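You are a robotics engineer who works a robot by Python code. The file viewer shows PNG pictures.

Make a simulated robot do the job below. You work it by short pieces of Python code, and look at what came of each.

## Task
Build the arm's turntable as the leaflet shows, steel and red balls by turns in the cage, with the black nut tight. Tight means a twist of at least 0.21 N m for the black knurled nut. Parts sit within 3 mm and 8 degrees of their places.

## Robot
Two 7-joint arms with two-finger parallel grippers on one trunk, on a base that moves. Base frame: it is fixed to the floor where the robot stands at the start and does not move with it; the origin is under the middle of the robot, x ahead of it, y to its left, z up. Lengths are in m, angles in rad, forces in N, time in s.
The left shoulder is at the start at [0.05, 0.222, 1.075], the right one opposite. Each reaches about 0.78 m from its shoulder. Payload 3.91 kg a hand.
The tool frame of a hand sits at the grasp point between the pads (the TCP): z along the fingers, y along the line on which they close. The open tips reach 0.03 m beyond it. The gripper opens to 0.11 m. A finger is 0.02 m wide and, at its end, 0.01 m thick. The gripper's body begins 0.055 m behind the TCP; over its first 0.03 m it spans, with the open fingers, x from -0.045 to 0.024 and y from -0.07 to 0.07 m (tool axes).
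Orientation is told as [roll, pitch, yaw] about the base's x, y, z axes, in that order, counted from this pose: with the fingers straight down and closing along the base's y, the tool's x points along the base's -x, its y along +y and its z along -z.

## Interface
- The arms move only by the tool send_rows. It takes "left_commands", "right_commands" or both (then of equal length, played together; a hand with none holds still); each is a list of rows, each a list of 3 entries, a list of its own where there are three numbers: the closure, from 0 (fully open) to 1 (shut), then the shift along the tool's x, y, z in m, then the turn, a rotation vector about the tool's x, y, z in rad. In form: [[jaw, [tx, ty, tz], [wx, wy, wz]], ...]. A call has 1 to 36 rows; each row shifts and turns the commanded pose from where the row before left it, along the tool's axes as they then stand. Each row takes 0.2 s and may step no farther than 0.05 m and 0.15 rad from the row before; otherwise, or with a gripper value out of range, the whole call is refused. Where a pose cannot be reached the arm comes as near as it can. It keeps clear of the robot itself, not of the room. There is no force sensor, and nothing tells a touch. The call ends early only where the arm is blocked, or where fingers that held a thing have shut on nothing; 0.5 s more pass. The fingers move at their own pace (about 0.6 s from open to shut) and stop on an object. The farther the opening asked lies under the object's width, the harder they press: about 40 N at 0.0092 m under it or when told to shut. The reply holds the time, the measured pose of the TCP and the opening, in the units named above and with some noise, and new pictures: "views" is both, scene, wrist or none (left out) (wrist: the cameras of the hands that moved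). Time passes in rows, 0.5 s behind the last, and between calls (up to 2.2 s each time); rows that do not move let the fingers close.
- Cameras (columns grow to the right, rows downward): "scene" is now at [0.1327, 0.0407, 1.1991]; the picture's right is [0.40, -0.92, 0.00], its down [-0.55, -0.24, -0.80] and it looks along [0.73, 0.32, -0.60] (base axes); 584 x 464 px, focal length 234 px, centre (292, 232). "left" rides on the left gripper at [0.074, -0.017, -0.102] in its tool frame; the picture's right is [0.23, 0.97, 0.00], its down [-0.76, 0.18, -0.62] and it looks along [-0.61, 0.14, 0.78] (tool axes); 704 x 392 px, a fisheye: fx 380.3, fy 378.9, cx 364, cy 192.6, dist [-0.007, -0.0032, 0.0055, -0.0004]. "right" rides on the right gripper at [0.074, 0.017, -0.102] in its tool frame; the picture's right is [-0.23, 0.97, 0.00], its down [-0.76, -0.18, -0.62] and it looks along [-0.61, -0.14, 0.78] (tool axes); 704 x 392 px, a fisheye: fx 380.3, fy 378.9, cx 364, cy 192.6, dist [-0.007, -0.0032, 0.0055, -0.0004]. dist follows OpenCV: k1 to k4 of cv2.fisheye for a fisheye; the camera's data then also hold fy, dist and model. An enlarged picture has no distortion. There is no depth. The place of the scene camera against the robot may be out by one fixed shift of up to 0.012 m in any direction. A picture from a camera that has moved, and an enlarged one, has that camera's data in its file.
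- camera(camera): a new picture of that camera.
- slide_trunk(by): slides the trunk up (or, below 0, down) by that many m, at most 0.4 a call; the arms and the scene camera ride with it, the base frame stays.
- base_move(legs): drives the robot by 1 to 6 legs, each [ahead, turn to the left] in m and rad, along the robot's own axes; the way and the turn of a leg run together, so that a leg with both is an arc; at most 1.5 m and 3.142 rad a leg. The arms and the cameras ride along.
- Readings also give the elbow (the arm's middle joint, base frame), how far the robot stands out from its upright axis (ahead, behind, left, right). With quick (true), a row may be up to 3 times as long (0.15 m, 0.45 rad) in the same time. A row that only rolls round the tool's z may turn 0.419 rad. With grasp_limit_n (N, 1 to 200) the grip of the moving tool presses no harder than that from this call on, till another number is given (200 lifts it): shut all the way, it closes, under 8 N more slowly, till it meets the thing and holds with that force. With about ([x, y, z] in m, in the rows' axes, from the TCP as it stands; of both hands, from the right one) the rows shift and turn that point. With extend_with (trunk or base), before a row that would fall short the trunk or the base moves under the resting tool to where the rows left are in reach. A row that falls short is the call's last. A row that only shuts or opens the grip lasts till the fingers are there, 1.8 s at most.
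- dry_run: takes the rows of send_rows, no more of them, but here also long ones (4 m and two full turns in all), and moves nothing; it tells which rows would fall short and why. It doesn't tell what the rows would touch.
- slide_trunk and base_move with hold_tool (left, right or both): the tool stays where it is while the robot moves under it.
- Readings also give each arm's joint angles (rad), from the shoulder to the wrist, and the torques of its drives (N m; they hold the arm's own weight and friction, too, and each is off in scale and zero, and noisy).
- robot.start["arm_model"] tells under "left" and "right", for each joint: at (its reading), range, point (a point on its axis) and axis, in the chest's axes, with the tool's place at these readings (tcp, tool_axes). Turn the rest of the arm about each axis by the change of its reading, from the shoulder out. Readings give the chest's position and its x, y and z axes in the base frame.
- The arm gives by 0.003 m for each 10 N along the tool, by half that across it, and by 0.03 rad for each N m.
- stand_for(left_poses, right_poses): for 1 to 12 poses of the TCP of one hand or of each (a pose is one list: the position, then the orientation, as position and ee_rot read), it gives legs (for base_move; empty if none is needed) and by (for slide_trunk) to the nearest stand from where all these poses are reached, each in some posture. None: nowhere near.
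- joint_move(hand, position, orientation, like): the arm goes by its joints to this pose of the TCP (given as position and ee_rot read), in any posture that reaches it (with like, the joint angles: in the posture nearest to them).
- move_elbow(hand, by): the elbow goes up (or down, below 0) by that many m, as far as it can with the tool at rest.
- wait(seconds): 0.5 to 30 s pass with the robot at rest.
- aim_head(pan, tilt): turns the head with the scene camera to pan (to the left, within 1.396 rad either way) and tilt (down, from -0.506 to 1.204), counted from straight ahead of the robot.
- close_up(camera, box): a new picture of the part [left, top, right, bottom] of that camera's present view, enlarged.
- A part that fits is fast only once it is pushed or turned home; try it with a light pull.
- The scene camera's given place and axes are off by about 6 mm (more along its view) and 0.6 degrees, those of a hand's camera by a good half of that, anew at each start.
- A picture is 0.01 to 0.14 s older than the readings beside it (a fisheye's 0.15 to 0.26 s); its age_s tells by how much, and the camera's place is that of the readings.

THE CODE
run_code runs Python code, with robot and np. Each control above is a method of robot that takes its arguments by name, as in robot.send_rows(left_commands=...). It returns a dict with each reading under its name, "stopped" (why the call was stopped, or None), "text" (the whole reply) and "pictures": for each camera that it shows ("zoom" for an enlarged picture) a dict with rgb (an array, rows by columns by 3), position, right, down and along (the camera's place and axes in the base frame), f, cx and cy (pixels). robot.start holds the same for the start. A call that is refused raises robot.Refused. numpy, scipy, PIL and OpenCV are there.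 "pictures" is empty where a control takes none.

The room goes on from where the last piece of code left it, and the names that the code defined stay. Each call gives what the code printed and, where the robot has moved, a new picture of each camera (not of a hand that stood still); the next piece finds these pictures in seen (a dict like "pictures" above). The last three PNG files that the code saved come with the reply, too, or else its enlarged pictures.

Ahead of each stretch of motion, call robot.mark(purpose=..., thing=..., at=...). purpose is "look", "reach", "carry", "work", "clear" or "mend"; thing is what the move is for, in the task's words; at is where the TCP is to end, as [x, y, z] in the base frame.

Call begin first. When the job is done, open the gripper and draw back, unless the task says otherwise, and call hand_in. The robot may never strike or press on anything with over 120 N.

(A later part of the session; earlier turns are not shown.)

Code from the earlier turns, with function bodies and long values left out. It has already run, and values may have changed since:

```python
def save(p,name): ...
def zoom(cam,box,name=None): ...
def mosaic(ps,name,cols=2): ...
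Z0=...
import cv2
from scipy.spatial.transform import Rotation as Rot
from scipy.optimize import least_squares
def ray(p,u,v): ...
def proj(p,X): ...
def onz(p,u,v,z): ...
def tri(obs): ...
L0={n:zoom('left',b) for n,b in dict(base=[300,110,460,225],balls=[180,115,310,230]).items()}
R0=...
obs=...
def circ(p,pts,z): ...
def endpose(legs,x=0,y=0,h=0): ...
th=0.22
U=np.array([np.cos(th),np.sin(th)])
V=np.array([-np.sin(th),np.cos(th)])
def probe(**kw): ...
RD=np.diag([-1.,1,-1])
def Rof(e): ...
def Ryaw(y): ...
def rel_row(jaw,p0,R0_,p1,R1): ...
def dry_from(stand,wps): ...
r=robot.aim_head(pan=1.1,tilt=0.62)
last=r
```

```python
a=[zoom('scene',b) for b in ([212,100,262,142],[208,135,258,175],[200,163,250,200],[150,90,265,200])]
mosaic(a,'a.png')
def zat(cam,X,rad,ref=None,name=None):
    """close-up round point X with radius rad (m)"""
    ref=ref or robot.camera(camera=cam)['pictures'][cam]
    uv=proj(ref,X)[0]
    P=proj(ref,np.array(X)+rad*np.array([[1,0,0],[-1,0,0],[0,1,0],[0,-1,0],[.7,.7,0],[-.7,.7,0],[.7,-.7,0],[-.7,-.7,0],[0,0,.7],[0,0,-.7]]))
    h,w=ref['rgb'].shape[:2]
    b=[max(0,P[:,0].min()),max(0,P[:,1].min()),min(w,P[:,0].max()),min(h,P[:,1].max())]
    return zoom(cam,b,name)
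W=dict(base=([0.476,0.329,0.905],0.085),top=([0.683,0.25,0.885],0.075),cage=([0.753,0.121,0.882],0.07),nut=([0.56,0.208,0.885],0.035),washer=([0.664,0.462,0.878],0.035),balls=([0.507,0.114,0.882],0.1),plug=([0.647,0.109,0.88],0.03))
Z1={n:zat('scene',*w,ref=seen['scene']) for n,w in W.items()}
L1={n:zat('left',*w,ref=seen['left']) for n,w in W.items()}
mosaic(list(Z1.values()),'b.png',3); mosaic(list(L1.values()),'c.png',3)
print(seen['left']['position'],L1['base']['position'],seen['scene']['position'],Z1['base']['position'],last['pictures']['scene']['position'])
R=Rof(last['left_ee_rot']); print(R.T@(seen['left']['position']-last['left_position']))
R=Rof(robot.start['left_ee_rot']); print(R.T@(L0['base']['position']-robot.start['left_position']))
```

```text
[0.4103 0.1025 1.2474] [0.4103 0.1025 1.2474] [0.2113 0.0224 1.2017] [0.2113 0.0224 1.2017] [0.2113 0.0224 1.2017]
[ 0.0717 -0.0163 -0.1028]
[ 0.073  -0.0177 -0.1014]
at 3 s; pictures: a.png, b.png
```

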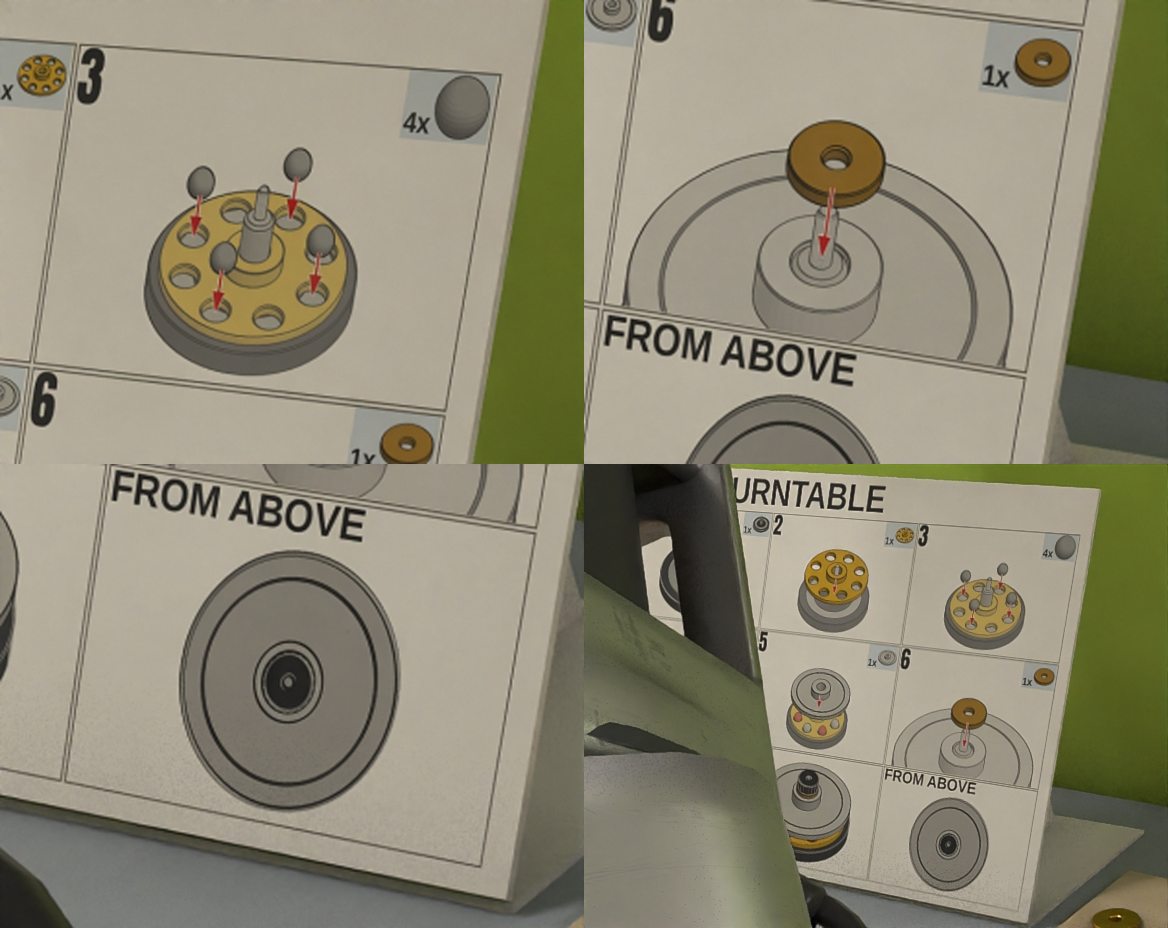

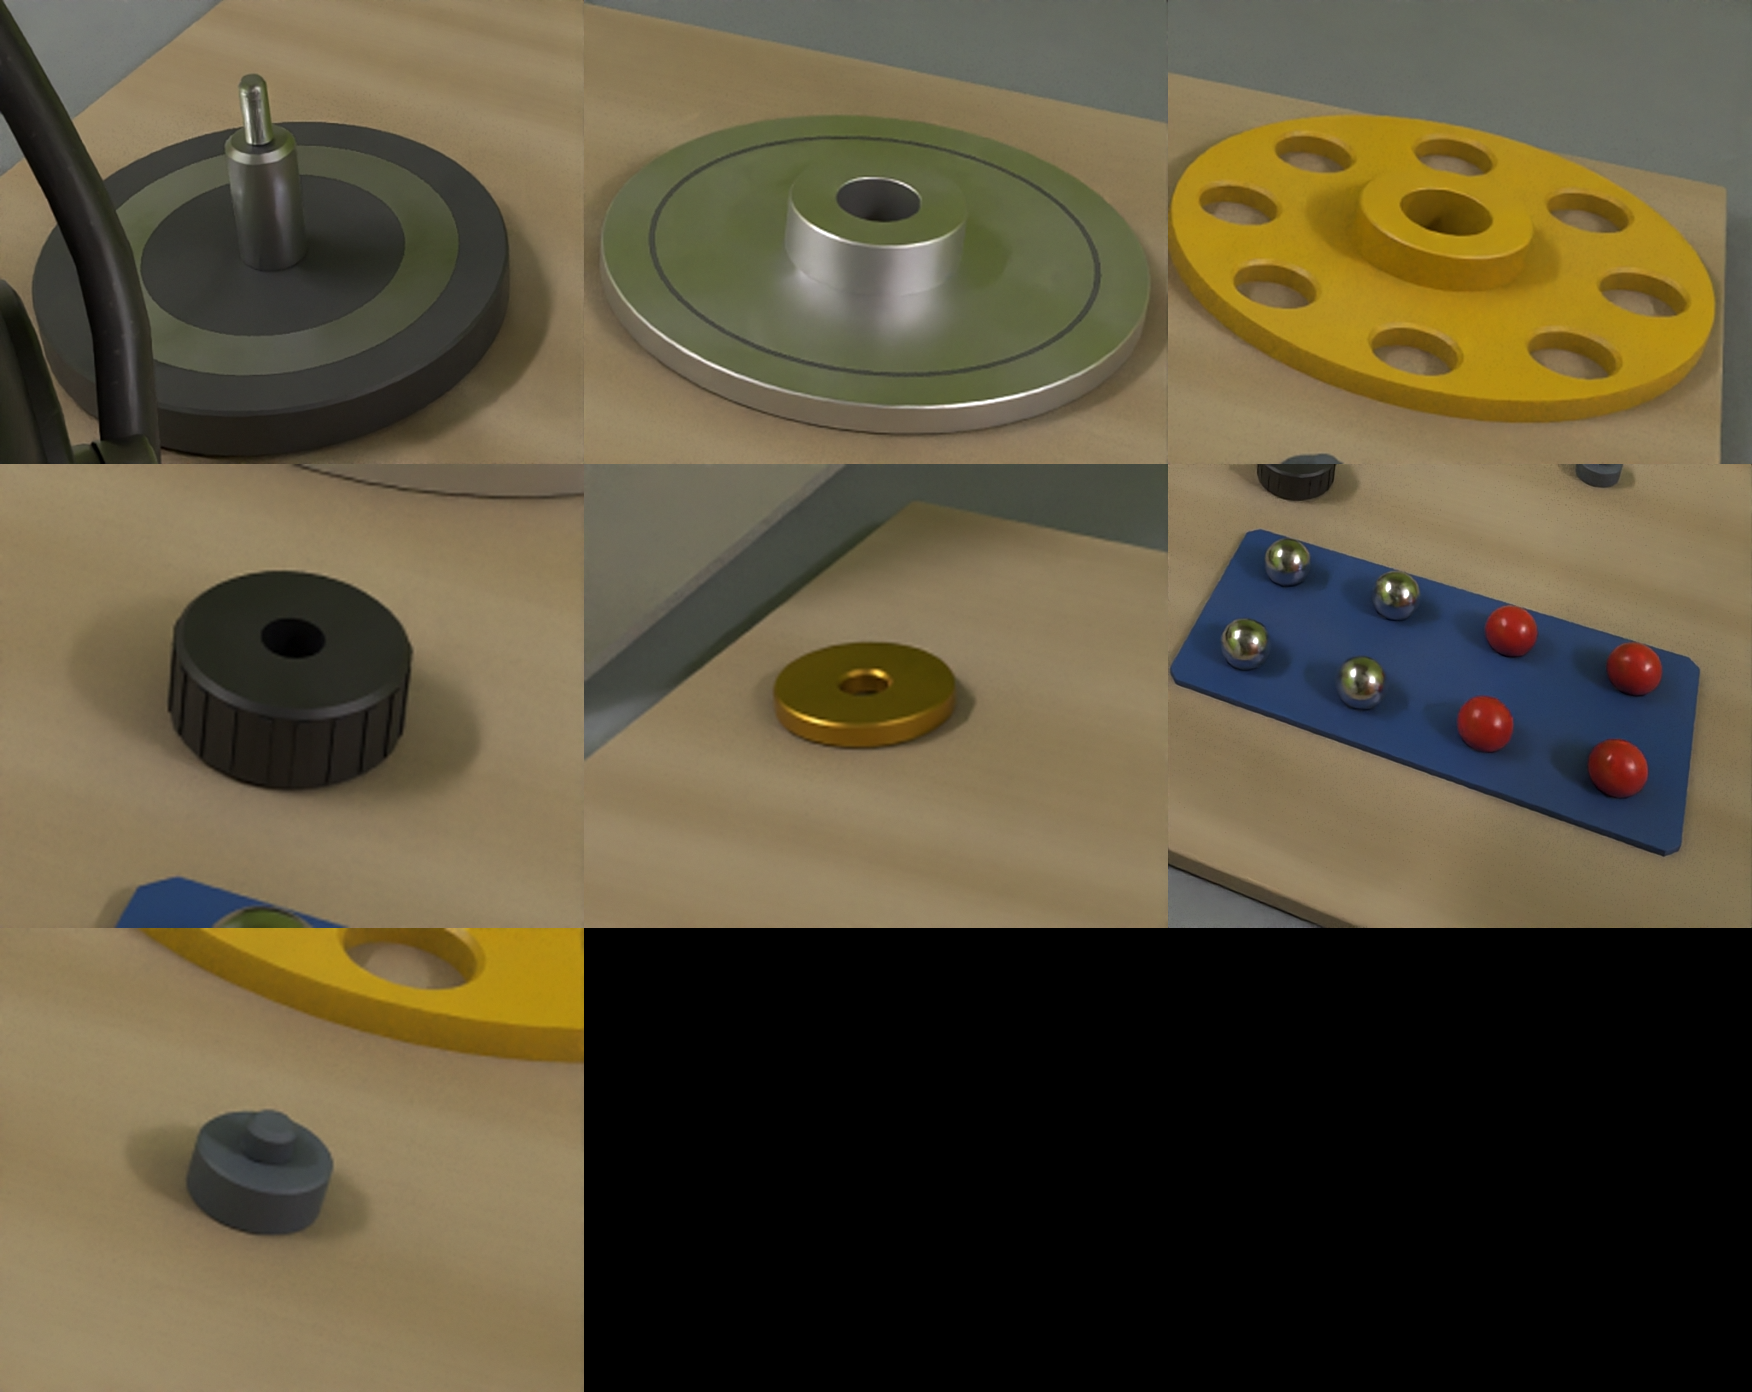

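View /workdir/runs/start0/c.png

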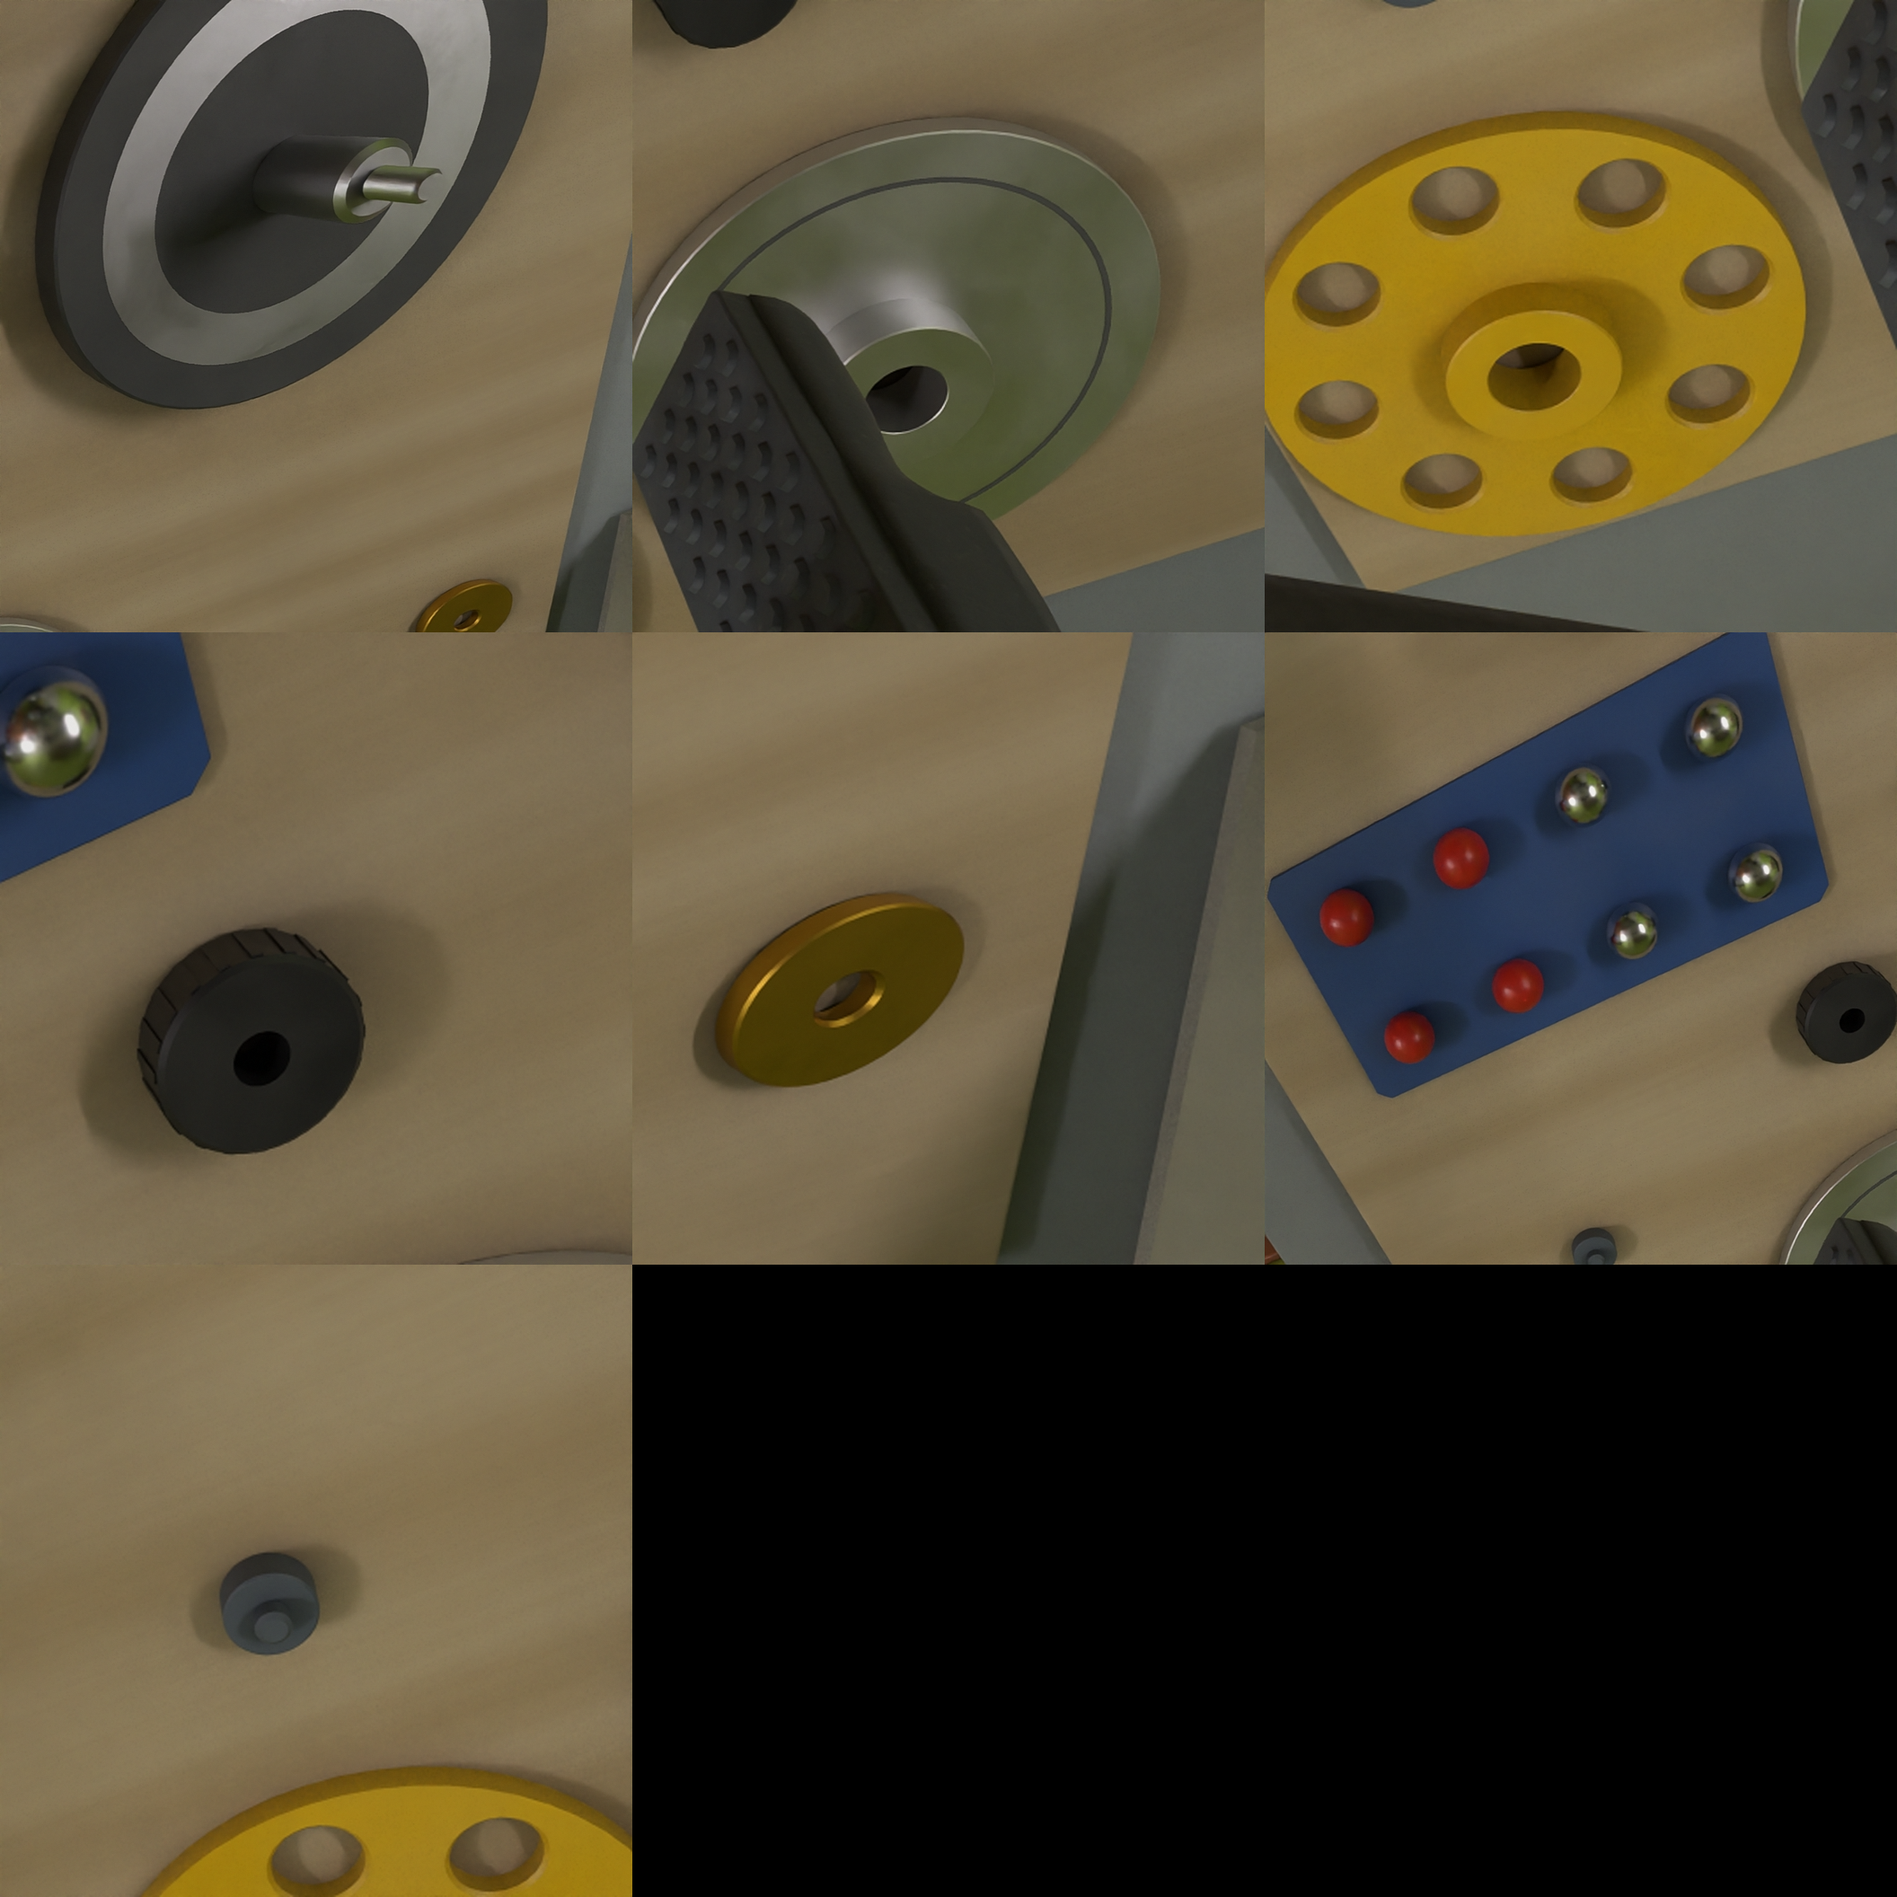

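```python
from scipy.ndimage import map_coordinates, gaussian_filter
VIEWS={}   # name -> dict(cam,stand,pos,R)
def Rcam(p):
    M=np.stack([p['right'],p['down'],p['along']],1); u,_,vt=np.linalg.svd(M); return u@vt
def addview(name,cam,stand,p): VIEWS[name]=dict(cam=cam,stand=stand,pos=np.array(p['position']),R=Rcam(p)); PAR.setdefault('v_'+name,np.zeros(6))
PAR={'c_scene':np.zeros(6),'c_left':np.zeros(6),'c_right':np.zeros(6),'odo':np.zeros(3),'shift':np.zeros(3)}
def pose(name,P=None):
    P=P or PAR; v=VIEWS[name]; c=P['c_'+v['cam']]; d=P['v_'+name]
    pos=v['pos']+v['R']@c[:3]+d[:3]; R=Rot.from_rotvec(d[3:]).as_matrix()@v['R']@Rot.from_rotvec(c[3:]).as_matrix()
    if v['cam']=='scene': pos=pos+Rot.from_euler('z',-0.453*v['stand']).apply(P['shift'])
    if v['stand']==0:
        Q=Rot.from_euler('z',P['odo'][2]).as_matrix(); pos=Q@pos+[P['odo'][0],P['odo'][1],0]; R=Q@R
    return pos,R
def cor(p,name):
    pos,R=pose(name); q=dict(p); q.update(position=pos,right=R[:,0],down=R[:,1],along=R[:,2]); return q
def nrm(p,uv):
    uv=np.atleast_2d(np.array(uv,float)); d=np.c_[(uv[:,0]-p['cx'])/p['f'],(uv[:,1]-p['cy'])/p['f'],np.ones(len(uv))]; return d/np.linalg.norm(d,axis=1)[:,None]
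addview('S0','scene',0,Z0['base']);addview('L0','left',0,L0['base']);addview('R0','right',0,R0['base']);addview('S1','scene',1,Z1['base']);addview('L1','left',1,L1['base'])
PT=[]
def which(p):
    for n,D in (('S0',Z0),('L0',L0),('R0',R0),('S1',Z1),('L1',L1)):
        if any(p is q for q in D.values()): return n
for k,o in obs.items():
    for p,u,v in o: PT.append((which(p),k,nrm(p,[u,v])[0]))
more=[(Z0['top'],'tophole',297,176),(Z0['cage'],'cagehole',281,180),
(L1['base'],'tip',480,208),(L1['top'],'tophole',305,445),(L1['cage'],'cagehole',300,420),(L1['nut'],'nut',292,474.5),(L1['washer'],'washer',240.5,408),(L1['plug'],'plug',301.7,403.4),
(Z1['base'],'tip',252,80),(Z1['top'],'tophole',295,199),(Z1['cage'],'cagehole',278,211),(Z1['nut'],'nut',293,173),(Z1['washer'],'washer',281,218),(Z1['plug'],'plug',271,199)]
for k,a,b in (('n1',(499.6,104),(77,179)),('n2',(354,180.4),(193,219)),('n3',(218.7,251.5),(317,260)),('n4',(92,317),(450,305)),('f1',(546.6,266.8),(120,98)),('f2',(409,332.4),(229,131)),('f3',(282,392.5),(343,167)),('f4',(160.7,450.4),(466,205))):
    more+=[(L1['balls'],k,*a),(Z1['balls'],k,*b)]
for p,k,u,v in more: PT.append((which(p),k,nrm(p,[u,v])[0]))
for k,o in obs.items(): PAR['p_'+k]=tri(o)[0]
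PAR['p_tophole']=np.array([0.682,0.25,0.898]);PAR['p_cagehole']=np.array([0.753,0.121,0.89])
def prior(k):
    if k=='c_scene': return np.array([.004,.004,.006,.007,.007,.007])
    if k.startswith('c_'): return np.array([.002,.002,.003,.004,.004,.004])
    if k=='odo': return np.array([.002,.002,.004])
    if k=='shift': return np.array([.005]*3)
    if k.startswith('v_'): return np.array([.0007,.0007,.0007,.001,.001,.0015])
def solve(resf,keys,loss='soft_l1'):
    sz=[len(PAR[k]) for k in keys]; ix=np.cumsum([0]+sz)
    def un(x):
        P=dict(PAR)
        for i,k in enumerate(keys): P[k]=x[ix[i]:ix[i+1]]
        return P
    def f(x):
        P=un(x); r=[resf(P)]
        for k in keys:
            s=prior(k)
            if s is not None: r.append(P[k]/s)
        return np.concatenate(r)
    s=least_squares(f,np.concatenate([PAR[k] for k in keys]),loss=loss,f_scale=2.0,x_scale=1e-3,max_nfev=25)
    PAR.update(un(s.x)); C=np.linalg.pinv(s.jac.T@s.jac); sd=np.sqrt(np.diag(C))
    return s,{k:sd[ix[i]:ix[i+1]] for i,k in enumerate(keys)}
def res_pt(P):
    po={n:pose(n,P) for n in VIEWS}; r=[]
    for v,k,d in PT:
        pos,R=po[v]; e=R.T@(P['p_'+k]-pos); e/=np.linalg.norm(e); r.append((e-d)/0.0006)
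    z=np.array([P['p_'+a+b][2] for a in 'nf' for b in '1234']); r.append((z-z.mean())/0.0001)
    return np.concatenate(r)
s,sd=solve(res_pt,list(PAR))
print(np.sqrt(np.mean(res_pt(PAR)**2)))
for k in PAR: print(k,PAR[k],sd[k]*1000)
```

```text
0.3436116853372606
c_scene [ 0.0018 -0.0002  0.0005 -0.0077  0.0053 -0.0081] [2.0175 2.9746 2.8271 3.0355 3.0118 2.489 ]
c_left [ 0.0009 -0.0023 -0.0006  0.0007  0.0026  0.0001] [1.8531 1.7715 2.1351 2.7373 2.7404 2.5778]
c_right [-0.0004  0.0014 -0.0006  0.0017 -0.0023  0.0023] [1.614  1.784  2.1402 2.858  2.9038 2.7859]
odo [-0.0001 -0.0012 -0.002 ] [1.3354 1.396  1.7461]
shift [0.0044 0.0002 0.0001] [2.5785 2.2861 3.5964]
v_S0 [-0.      0.      0.      0.0003 -0.0002  0.0004] [0.6774 0.6797 0.5802 0.9205 0.8889 1.3592]
v_L0 [-0.0001 -0.0001  0.     -0.0002  0.0001 -0.0002] [0.6726 0.6816 0.6363 0.982  0.9682 1.3821]
v_R0 [ 0.0001 -0.0001  0.0001  0.      0.0001 -0.0004] [0.6905 0.687  0.6931 0.9827 0.9867 1.4759]
v_S1 [ 0.0001 -0.0001 -0.     -0.0006  0.0001 -0.0004] [0.6764 0.683  0.5787 0.9471 0.893  1.3605]
v_L1 [-0.0001  0.0002 -0.0001  0.0003 -0.0001  0.0004] [0.668  0.6841 0.6299 0.9862 0.9722 1.3881]
p_tip [0.4762 0.3284 0.9495] [2.5754 3.5627 3.6515]
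p_n1 [0.4716 0.1653 0.8824] [2.4941 2.4057 4.2193]
p_n2 [0.4807 0.1247 0.8824] [2.5235 2.1721 4.2208]
p_n3 [0.4902 0.0844 0.8824] [2.5646 1.9933 4.2212]
p_n4 [0.4993 0.044  0.8824] [2.6124 1.8835 4.2216]
p_f1 [0.5151 0.1749 0.8824] [2.7741 2.5035 4.221 ]
p_f2 [0.5244 0.1344 0.8824] [2.818  2.2653 4.2222]
p_f3 [0.5334 0.0942 0.8824] [2.8643 2.07   4.2218]
p_f4 [0.5426 0.0537 0.8824] [2.9208 1.9437 4.2222]
p_nut [0.5691 0.2036 0.8873] [3.175  2.7483 4.2313]
p_washer [0.6648 0.453  0.878 ] [4.3367 5.2088 4.6037]
p_plug [0.6471 0.1033 0.8859] [3.8646 2.2407 4.3385]
p_tophole [0.686  0.2433 0.8947] [4.349  3.2279 4.3661]
p_cagehole [0.7545 0.1141 0.8892] [5.1205 2.4567 4.5266]
at 3 s; pictures: none, as the robot has not moved
```

```python
AM=robot.start['arm_model']['left']
def fk(r):
    q=np.array(r['left_joint angles']); T=np.eye(4)
    for a,pt,ax,qq in zip(AM['at'],AM['point'],AM['axis'],q):
        ax=np.array(ax)/np.linalg.norm(ax); R=Rot.from_rotvec(ax*(qq-a)).as_matrix(); M=np.eye(4);M[:3,:3]=R;M[:3,3]=np.array(pt)-R@pt; T=T@M
    C=np.array(r['chest axes']).T
    return np.array(r['chest position'])+C@(T[:3,:3]@AM['tcp']+T[:3,3])
print(fk(last))
CMD=dict(p=np.array([0.4826,0.0862,1.1445]),yaw=-0.4549,w=0.11)
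LOG=[]
def jaw(w): return float(np.clip(1-w/0.11,0,1))
def plan(wps,v=0.04,wv=0.14,acc=0.014,rad=0.03,vend=None):
    """wps: [x,y,z,yaw,width]; rounded corners, eased speed"""
    P=np.array([[*CMD['p'],CMD['yaw'],CMD['w']]]+[list(w) for w in wps],float)
    def dist(a,b): return max(np.linalg.norm(a[:3]-b[:3]),abs(a[3]-b[3])*v/wv,1e-6)
    pts=[P[0]]
    for i in range(1,len(P)-1):
        a,b,c=P[i-1],P[i],P[i+1]; ra=min(rad/dist(a,b),0.5 if i>1 else 0.7); rc=min(rad/dist(b,c),0.5 if i<len(P)-2 else 0.7)
        A=b+(a-b)*ra; C=b+(c-b)*rc
        for t in np.linspace(0,1,12): pts.append((1-t)**2*A+2*t*(1-t)*b+t*t*C)
    pts.append(P[-1]); pts=np.array(pts)
    s=np.r_[0,np.cumsum([dist(a,b) for a,b in zip(pts[:-1],pts[1:])])]; Ltot=s[-1]
    ss=np.linspace(0,Ltot,600); sm=(ss[1:]+ss[:-1])/2
    vel=np.minimum(v,np.minimum(np.sqrt(2*acc*sm),np.sqrt(2*(vend or acc)*(Ltot-sm))))
    t=np.r_[0,np.cumsum(np.diff(ss)/vel)]; n=max(1,int(np.ceil(t[-1])))
    sk=np.interp(np.arange(1,n+1)*t[-1]/n,t,ss)
    return np.stack([np.interp(sk,s,pts[:,j]) for j in range(5)],1)
def torows(Q):
    p,y=CMD['p'],CMD['yaw']; rows=[]
    for q in Q:
        d=Ryaw(y).T@(q[:3]-p); d[np.abs(d)<1e-9]=0
        rows.append([jaw(q[4]),d.tolist(),[0.0,0.0,float(-(q[3]-y))]]); p,y=q[:3],q[3]
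    return rows
def run(Q,**kw):
    global last
    Q=np.array(Q,float); assert len(Q)<=36,len(Q)
    r=robot.send_rows(left_commands=torows(Q),**kw); last=r
    CMD.update(p=Q[-1,:3].copy(),yaw=Q[-1,3],w=Q[-1,4])
    LOG.append((dict(CMD),{k:v for k,v in r.items() if k!='pictures'}))
    print('t',r['t'],'n',len(Q),'stopped',r['stopped'],'cmd',CMD['p'],round(CMD['yaw'],3),'err mm',np.round(1000*(r['left_position']-CMD['p']),1),'fk',np.round(1000*(fk(r)-CMD['p']),1),'rot',r['left_ee_rot'],'w',r['left_grip_width'],'\n   q',r['left_joint angles'],'tau',r['left_joint torques'],'chest',r['chest position'])
    return r
def go(wps,grasp_limit_n=None,**kw):
    return run(plan(wps,**kw),**({'grasp_limit_n':grasp_limit_n} if grasp_limit_n else {}))
Q=plan([[0.745,0.114,1.02,0.22,0.06],[0.7545,0.114,0.96,0.22,0.06]],rad=0.05)
print(len(Q),robot.dry_run(left_commands=torows(Q))['text'])
robot.mark(purpose='reach',thing='cage',at=[0.7545,0.114,0.911])
r=run(Q)
```

```text
[0.4824 0.086  1.1453]
12 every row is in reach
t 6.2 n 12 stopped None cmd [0.7545 0.114  0.96  ] 0.22 err mm [-0.8 -1.1 -0.3] fk [-0.5  0.8  0.3] rot [-0.001, 0.0, 0.22] w 0.0589 
   q [-0.955, 2.429, 0.578, 1.061, -0.892, 1.367, -2.423] tau [12.5, 4.39, 5.77, -5.15, 0.17, 0.01, -0.04] chest [0.0933, -0.0206, 1.076]
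at 6 s; pictures: scene, left
```

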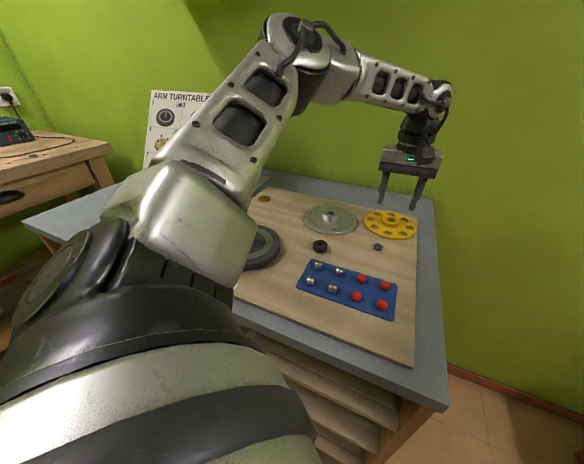

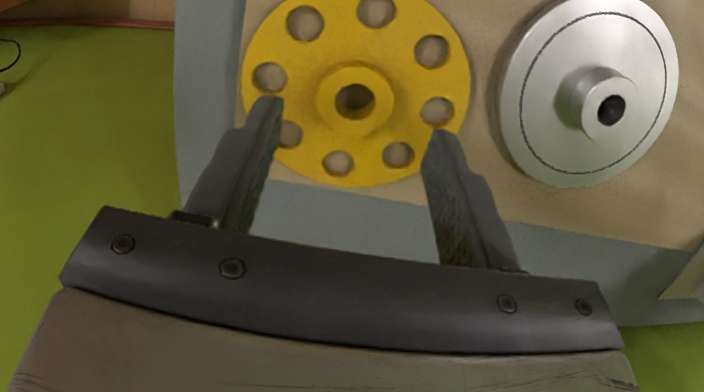

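```python
L2={'cage':zoom('left',[235,0,475,195]),'top':zoom('left',[490,0,690,195]),'hub':zoom('left',[300,50,410,150])}
addview('L2','left',1,L2['cage']); VIEWS['L2']['cmd']=dict(CMD)
F2={'a':zoom('left',[225,80,315,170]),'b':zoom('left',[395,110,485,200])}
Z2={'f':zoom('scene',[365,180,435,242]),'balls':zat('scene',*W['balls'],ref=seen['scene']),'top':zat('scene',*W['top'],ref=seen['scene'])}
print(Z2['f']['position'],Z1['base']['position'],Z2['f']['along'],Z1['base']['along'])
print(Ryaw(0.22).T@(L2['cage']['position']-CMD['p']),Ryaw(0.22).T@Rcam(L2['cage']),RD.T@Rcam(L0['base']))
mosaic([L2['cage'],L2['top'],L2['hub'],Z2['f']],'a.png'); mosaic(list(F2.values()),'b.png')
```

```text
[0.2113 0.0225 1.2018] [0.2113 0.0224 1.2017] [ 0.652   0.4892 -0.5793] [ 0.652   0.4891 -0.5793]
[ 0.0724 -0.0181 -0.1019] [[ 0.2274 -0.7611 -0.6075]
 [ 0.9738  0.1768  0.1429]
 [-0.0014 -0.6241  0.7813]] [[ 0.2282 -0.7613 -0.6069]
 [ 0.9736  0.1768  0.1443]
 [-0.0026 -0.6238  0.7816]]
at 6 s; pictures: a.png, b.png
```

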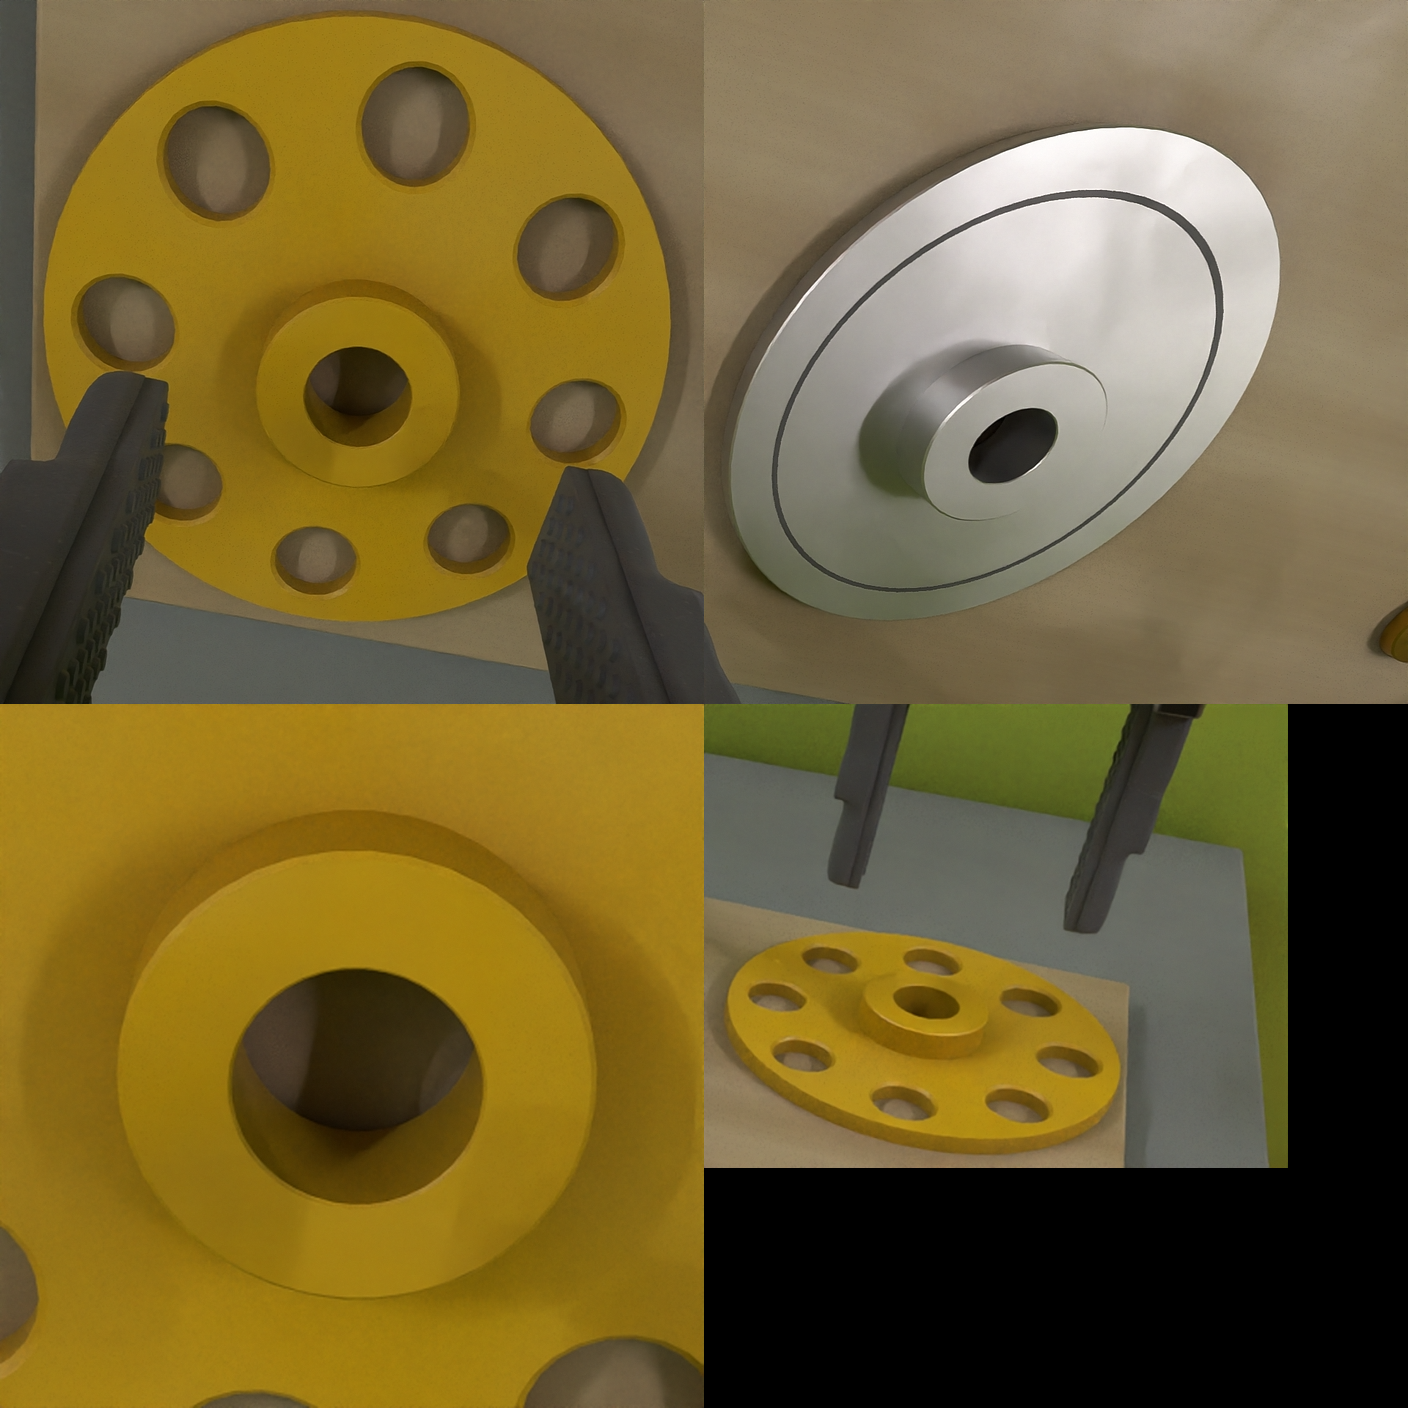

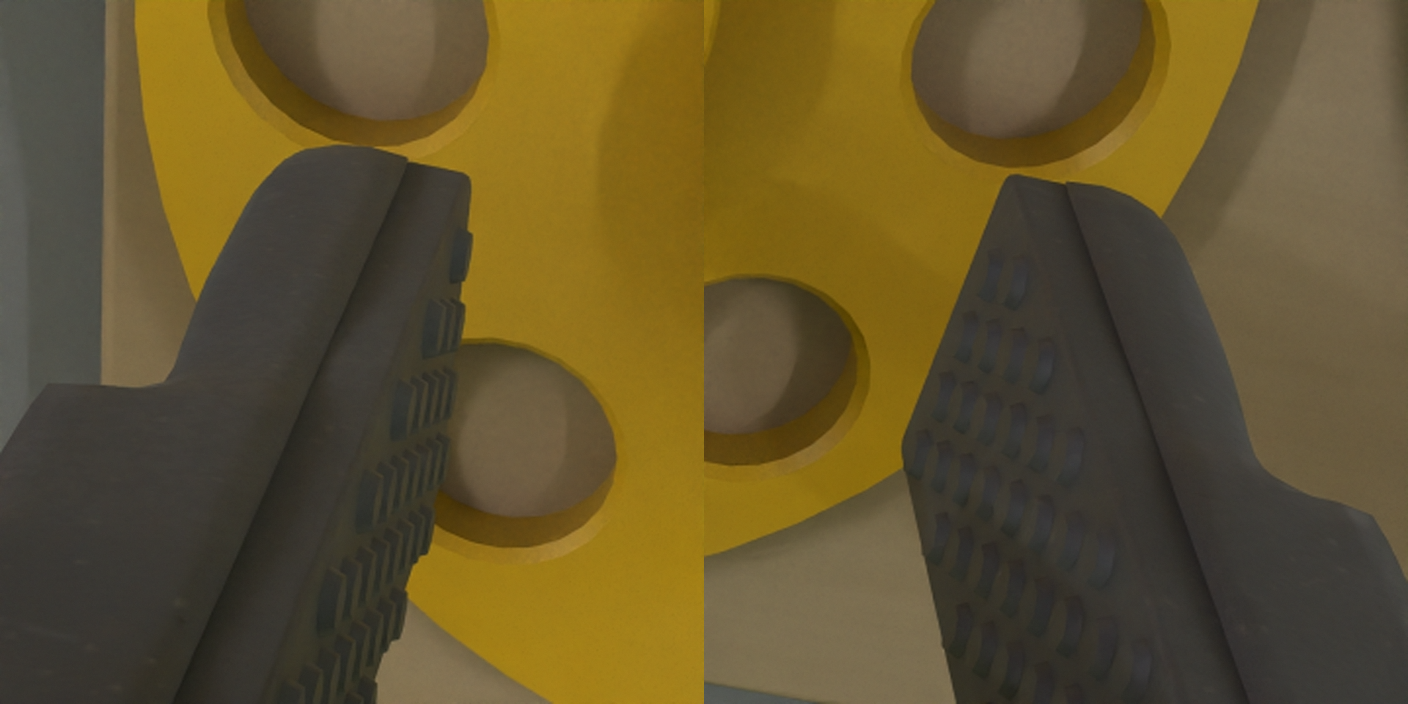

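```python
def prior(k):
    if k=='c_scene': return np.array([.004,.004,.006,.007,.007,.007])
    if k.startswith('c_'): return np.array([.002,.002,.003,.004,.004,.004])
    if k=='odo': return np.array([.002,.002,.004])
    if k=='shift': return np.array([.005]*3)
    if k.startswith('v_'): return np.array([.0003,.0003,.0003,.0005,.0005,.0005])
PT+= [('L2','cagehole',nrm(L2['hub'],[357,385])[0]),('L2','tophole',nrm(L2['top'],[309,446])[0])]
s,sd=solve(res_pt,list(PAR))
print(np.sqrt(np.mean(res_pt(PAR)**2)))
for k in PAR: print(k,PAR[k],sd[k]*1000)
def crop(p,box,k=4):
    x0,y0,x1,y1=box; im=cv2.resize(p['rgb'][y0:y1,x0:x1],None,fx=k,fy=k,interpolation=cv2.INTER_CUBIC); return im
def gam(im,g=0.6): return (255*(im/255.)**g).astype(np.uint8)
mosaic([gam(crop(Z2['f'],[110,140,180,200],8)),gam(crop(Z2['f'],[345,185,415,245],8))],'a.png')
c=cor(L2['cage'],'L2')
for p,uv in ((F2['a'],(407,160)),(F2['b'],(362,183)),(F2['a'],(470,176)),(F2['b'],(303,174)),(F2['b'],(198,455))):
    X=onz(cor(p,'L2'),*uv,0.93); print(Ryaw(0.22).T@(X-CMD['p']))
```

```text
0.3651290240075772
c_scene [ 0.0015 -0.      0.0009 -0.0098  0.0056 -0.0065] [1.4437 2.8777 2.3534 2.6285 2.2986 2.1065]
c_left [ 0.0022 -0.0016  0.0008  0.0016  0.0028  0.0012] [1.4179 1.4659 1.7333 2.0387 1.9708 2.1999]
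c_right [-0.0015  0.003   0.0007  0.0016 -0.0042  0.004 ] [1.5806 1.7675 1.9023 2.609  2.5442 2.4233]
odo [-0.0018 -0.0004 -0.0011] [1.1079 1.1348 1.1242]
shift [ 0.0038 -0.001  -0.0004] [1.8293 1.9307 3.5644]
v_S0 [ 0.      0.      0.0001  0.0001 -0.0001  0.0001] [0.2979 0.2979 0.2764 0.4863 0.4707 0.4895]
v_L0 [-0.0001  0.     -0.      0.      0.0001 -0.    ] [0.3003 0.2968 0.2918 0.4948 0.4975 0.4928]
v_R0 [ 0.     -0.      0.     -0.      0.     -0.0001] [0.2998 0.2998 0.2997 0.498  0.498  0.5004]
v_S1 [ 0.     -0.     -0.0001 -0.0002  0.0001 -0.0001] [0.2977 0.2982 0.2763 0.4918 0.4737 0.4893]
v_L1 [-0.     -0.     -0.0002 -0.0001 -0.      0.0001] [0.2945 0.2934 0.295  0.4931 0.4908 0.493 ]
p_tip [0.479  0.3328 0.9439] [1.0096 1.5328 2.3139]
p_n1 [0.4742 0.1672 0.8756] [1.1074 1.285  2.3509]
p_n2 [0.4834 0.1259 0.8756] [1.1324 1.2673 2.3518]
p_n3 [0.493  0.085  0.8756] [1.1653 1.2685 2.3521]
p_n4 [0.5022 0.0439 0.8756] [1.2074 1.2895 2.3524]
p_f1 [0.5184 0.1769 0.8756] [1.1174 1.278  2.3507]
p_f2 [0.5278 0.1357 0.8756] [1.148  1.261  2.3511]
p_f3 [0.5369 0.0949 0.8756] [1.1852 1.2566 2.3513]
p_f4 [0.5462 0.0537 0.8756] [1.2301 1.2749 2.3516]
p_nut [0.5734 0.2061 0.8803] [1.1456 1.2919 2.3702]
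p_washer [0.6714 0.4601 0.8703] [1.565  1.8013 2.5921]
p_plug [0.6527 0.104  0.8786] [1.3581 1.2583 2.3961]
p_tophole [0.6926 0.2464 0.8872] [1.0795 1.1151 2.1846]
p_cagehole [0.7628 0.1151 0.8813] [1.2404 1.2576 2.3913]
v_L2 [ 0.      0.      0.0002  0.0001 -0.     -0.0001] [0.2983 0.2964 0.3048 0.5021 0.4996 0.4993]
[ 0.0103 -0.0349  0.03  ]
[0.0105 0.0314 0.03  ]
[ 0.0101 -0.0316  0.03  ]
[0.0103 0.0279 0.03  ]
[-0.0092  0.0283  0.03  ]
at 6 s; pictures: a.png
```

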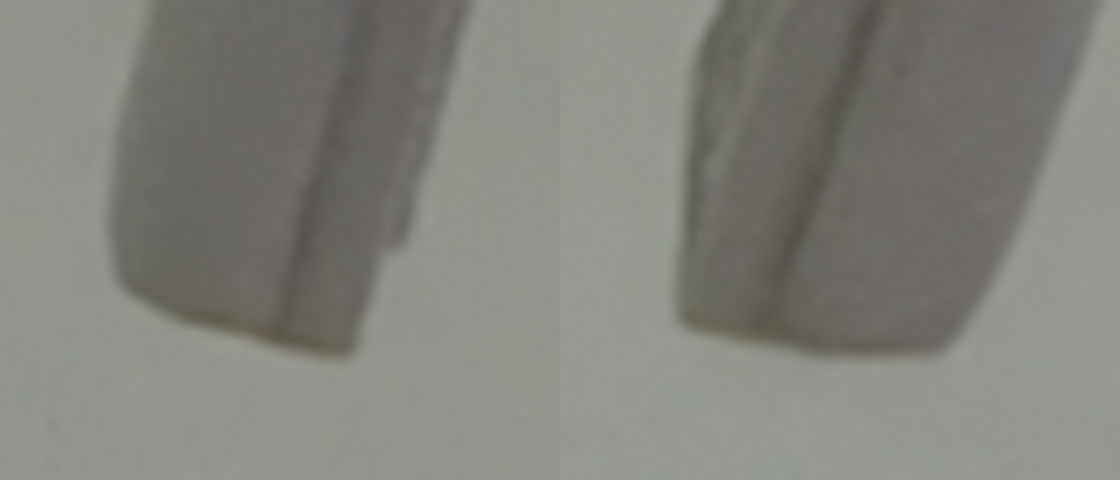

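```python
MR=RD.T@Rcam(L0['base'])   # camera axes in tool frame
PAR['mount']=np.zeros(3); PAR['fing']=np.zeros(3); M0=np.array([0.073,-0.0175,-0.102])
_prior=prior
def prior(k):
    if k=='mount': return np.array([.0012,.0008,.0005])
    if k=='fing': return np.array([.0005,.001,.0005])
    return _prior(k)
def tcp(view,P=None):
    P=P or PAR; v=VIEWS[view]; d=P['v_'+view]; R=Rot.from_rotvec(d[3:]).as_matrix()@v['R']@MR.T
    return v['pos']+d[:3]-R@(M0+P['mount']),R
FO=[]  # (observing view, hand view, width, sx, sy, seam?, dir)
for p,uv,sx,sy,se in ((F2['a'],(407,160),1,-1,1),(F2['b'],(362,183),1,1,1),(F2['a'],(471,175),1,-1,0),(F2['b'],(303,173),1,1,0),(F2['b'],(196,455),-1,1,0)):
    FO.append(('L2','L2',0.0589,sx,sy,se,nrm(p,uv)[0]))
for uv,sx,sy,se in (((144.3,181.8),1,1,1),((369.8,226.8),1,-1,1),((153.8,184.3),1,1,0)):
    FO.append(('S1','L2',0.0589,sx,sy,se,nrm(Z2['f'],uv)[0]))
def res_f(P):
    r=[]
    for ov,hv,w,sx,sy,se,d in FO:
        t,R=tcp(hv,P); f=P['fing']; X=t+R@np.array([sx*(0.0098+f[0]),sy*(w/2+0.0003+0.0034*se+f[1]),0.03+f[2]])
        pos,C=pose(ov,P); e=C.T@(X-pos); e/=np.linalg.norm(e); r.append((e-d)/(0.0012 if ov[0]=='L' else 0.0006))
    return np.concatenate(r)
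s,sd=solve(lambda P:np.r_[res_pt(P),res_f(P)],list(PAR))
print(np.sqrt(np.mean(res_pt(PAR)**2)),res_f(PAR).round(1))
for k in PAR:
    if k[0]!='v': print(k,PAR[k],sd[k]*1000)
print(tcp('L2')[0],CMD['p'])
```

```text
0.3877371825466687 [ 0.2 -0.   0.  -0.2  0.6  0.1  0.3 -0.4 -0.   0.6  0.1 -0.1 -0.7 -0.3  0.1 -0.7 -0.2  0.2  0.7  0.3 -0.3  0.5 -0.4 -0.3]
c_scene [ 0.0014 -0.0004  0.0001 -0.0082  0.0073 -0.0059] [1.3859 2.8312 2.2859 2.4936 1.9381 1.8499]
c_left [ 0.0028 -0.0003 -0.0008  0.0007  0.0022  0.003 ] [0.7992 0.8137 0.9964 1.6586 1.7169 1.7293]
c_right [-0.0011  0.0034 -0.001   0.001  -0.0041  0.0058] [1.3036 1.4768 1.382  2.4935 2.378  2.1653]
odo [-0.001  -0.0004 -0.0012] [0.9735 1.0436 1.124 ]
shift [0.0038 0.0004 0.0005] [1.6402 1.6569 3.4606]
p_tip [0.4797 0.3329 0.9466] [0.8494 1.1157 1.282 ]
p_n1 [0.4746 0.1677 0.8784] [0.8935 0.811  1.2297]
p_n2 [0.4837 0.1265 0.8784] [0.9089 0.7775 1.2294]
p_n3 [0.4932 0.0856 0.8784] [0.9285 0.7684 1.2289]
p_n4 [0.5023 0.0446 0.8784] [0.9565 0.7864 1.2285]
p_f1 [0.5188 0.1773 0.8784] [0.9066 0.804  1.2265]
p_f2 [0.5281 0.1361 0.8784] [0.9255 0.7698 1.2262]
p_f3 [0.5371 0.0954 0.8784] [0.9519 0.7514 1.2258]
p_f4 [0.5463 0.0542 0.8784] [0.9833 0.7639 1.2256]
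p_nut [0.5737 0.2063 0.8833] [0.9603 0.826  1.2296]
p_washer [0.6718 0.4596 0.8735] [1.4487 1.5943 1.5546]
p_plug [0.6525 0.1043 0.8818] [1.1385 0.7469 1.1665]
p_tophole [0.6927 0.2463 0.8902] [0.8453 0.7154 0.9055]
p_cagehole [0.762  0.1153 0.8849] [0.9047 0.7309 0.9601]
mount [-0.0001  0.0002 -0.0001] [0.8085 0.6776 0.493 ]
fing [0.0001 0.0005 0.0001] [0.1348 0.1807 0.493 ]
[0.7553 0.1132 0.96  ] [0.7545 0.114  0.96  ]
at 6 s; pictures: none, as the robot has not moved
```

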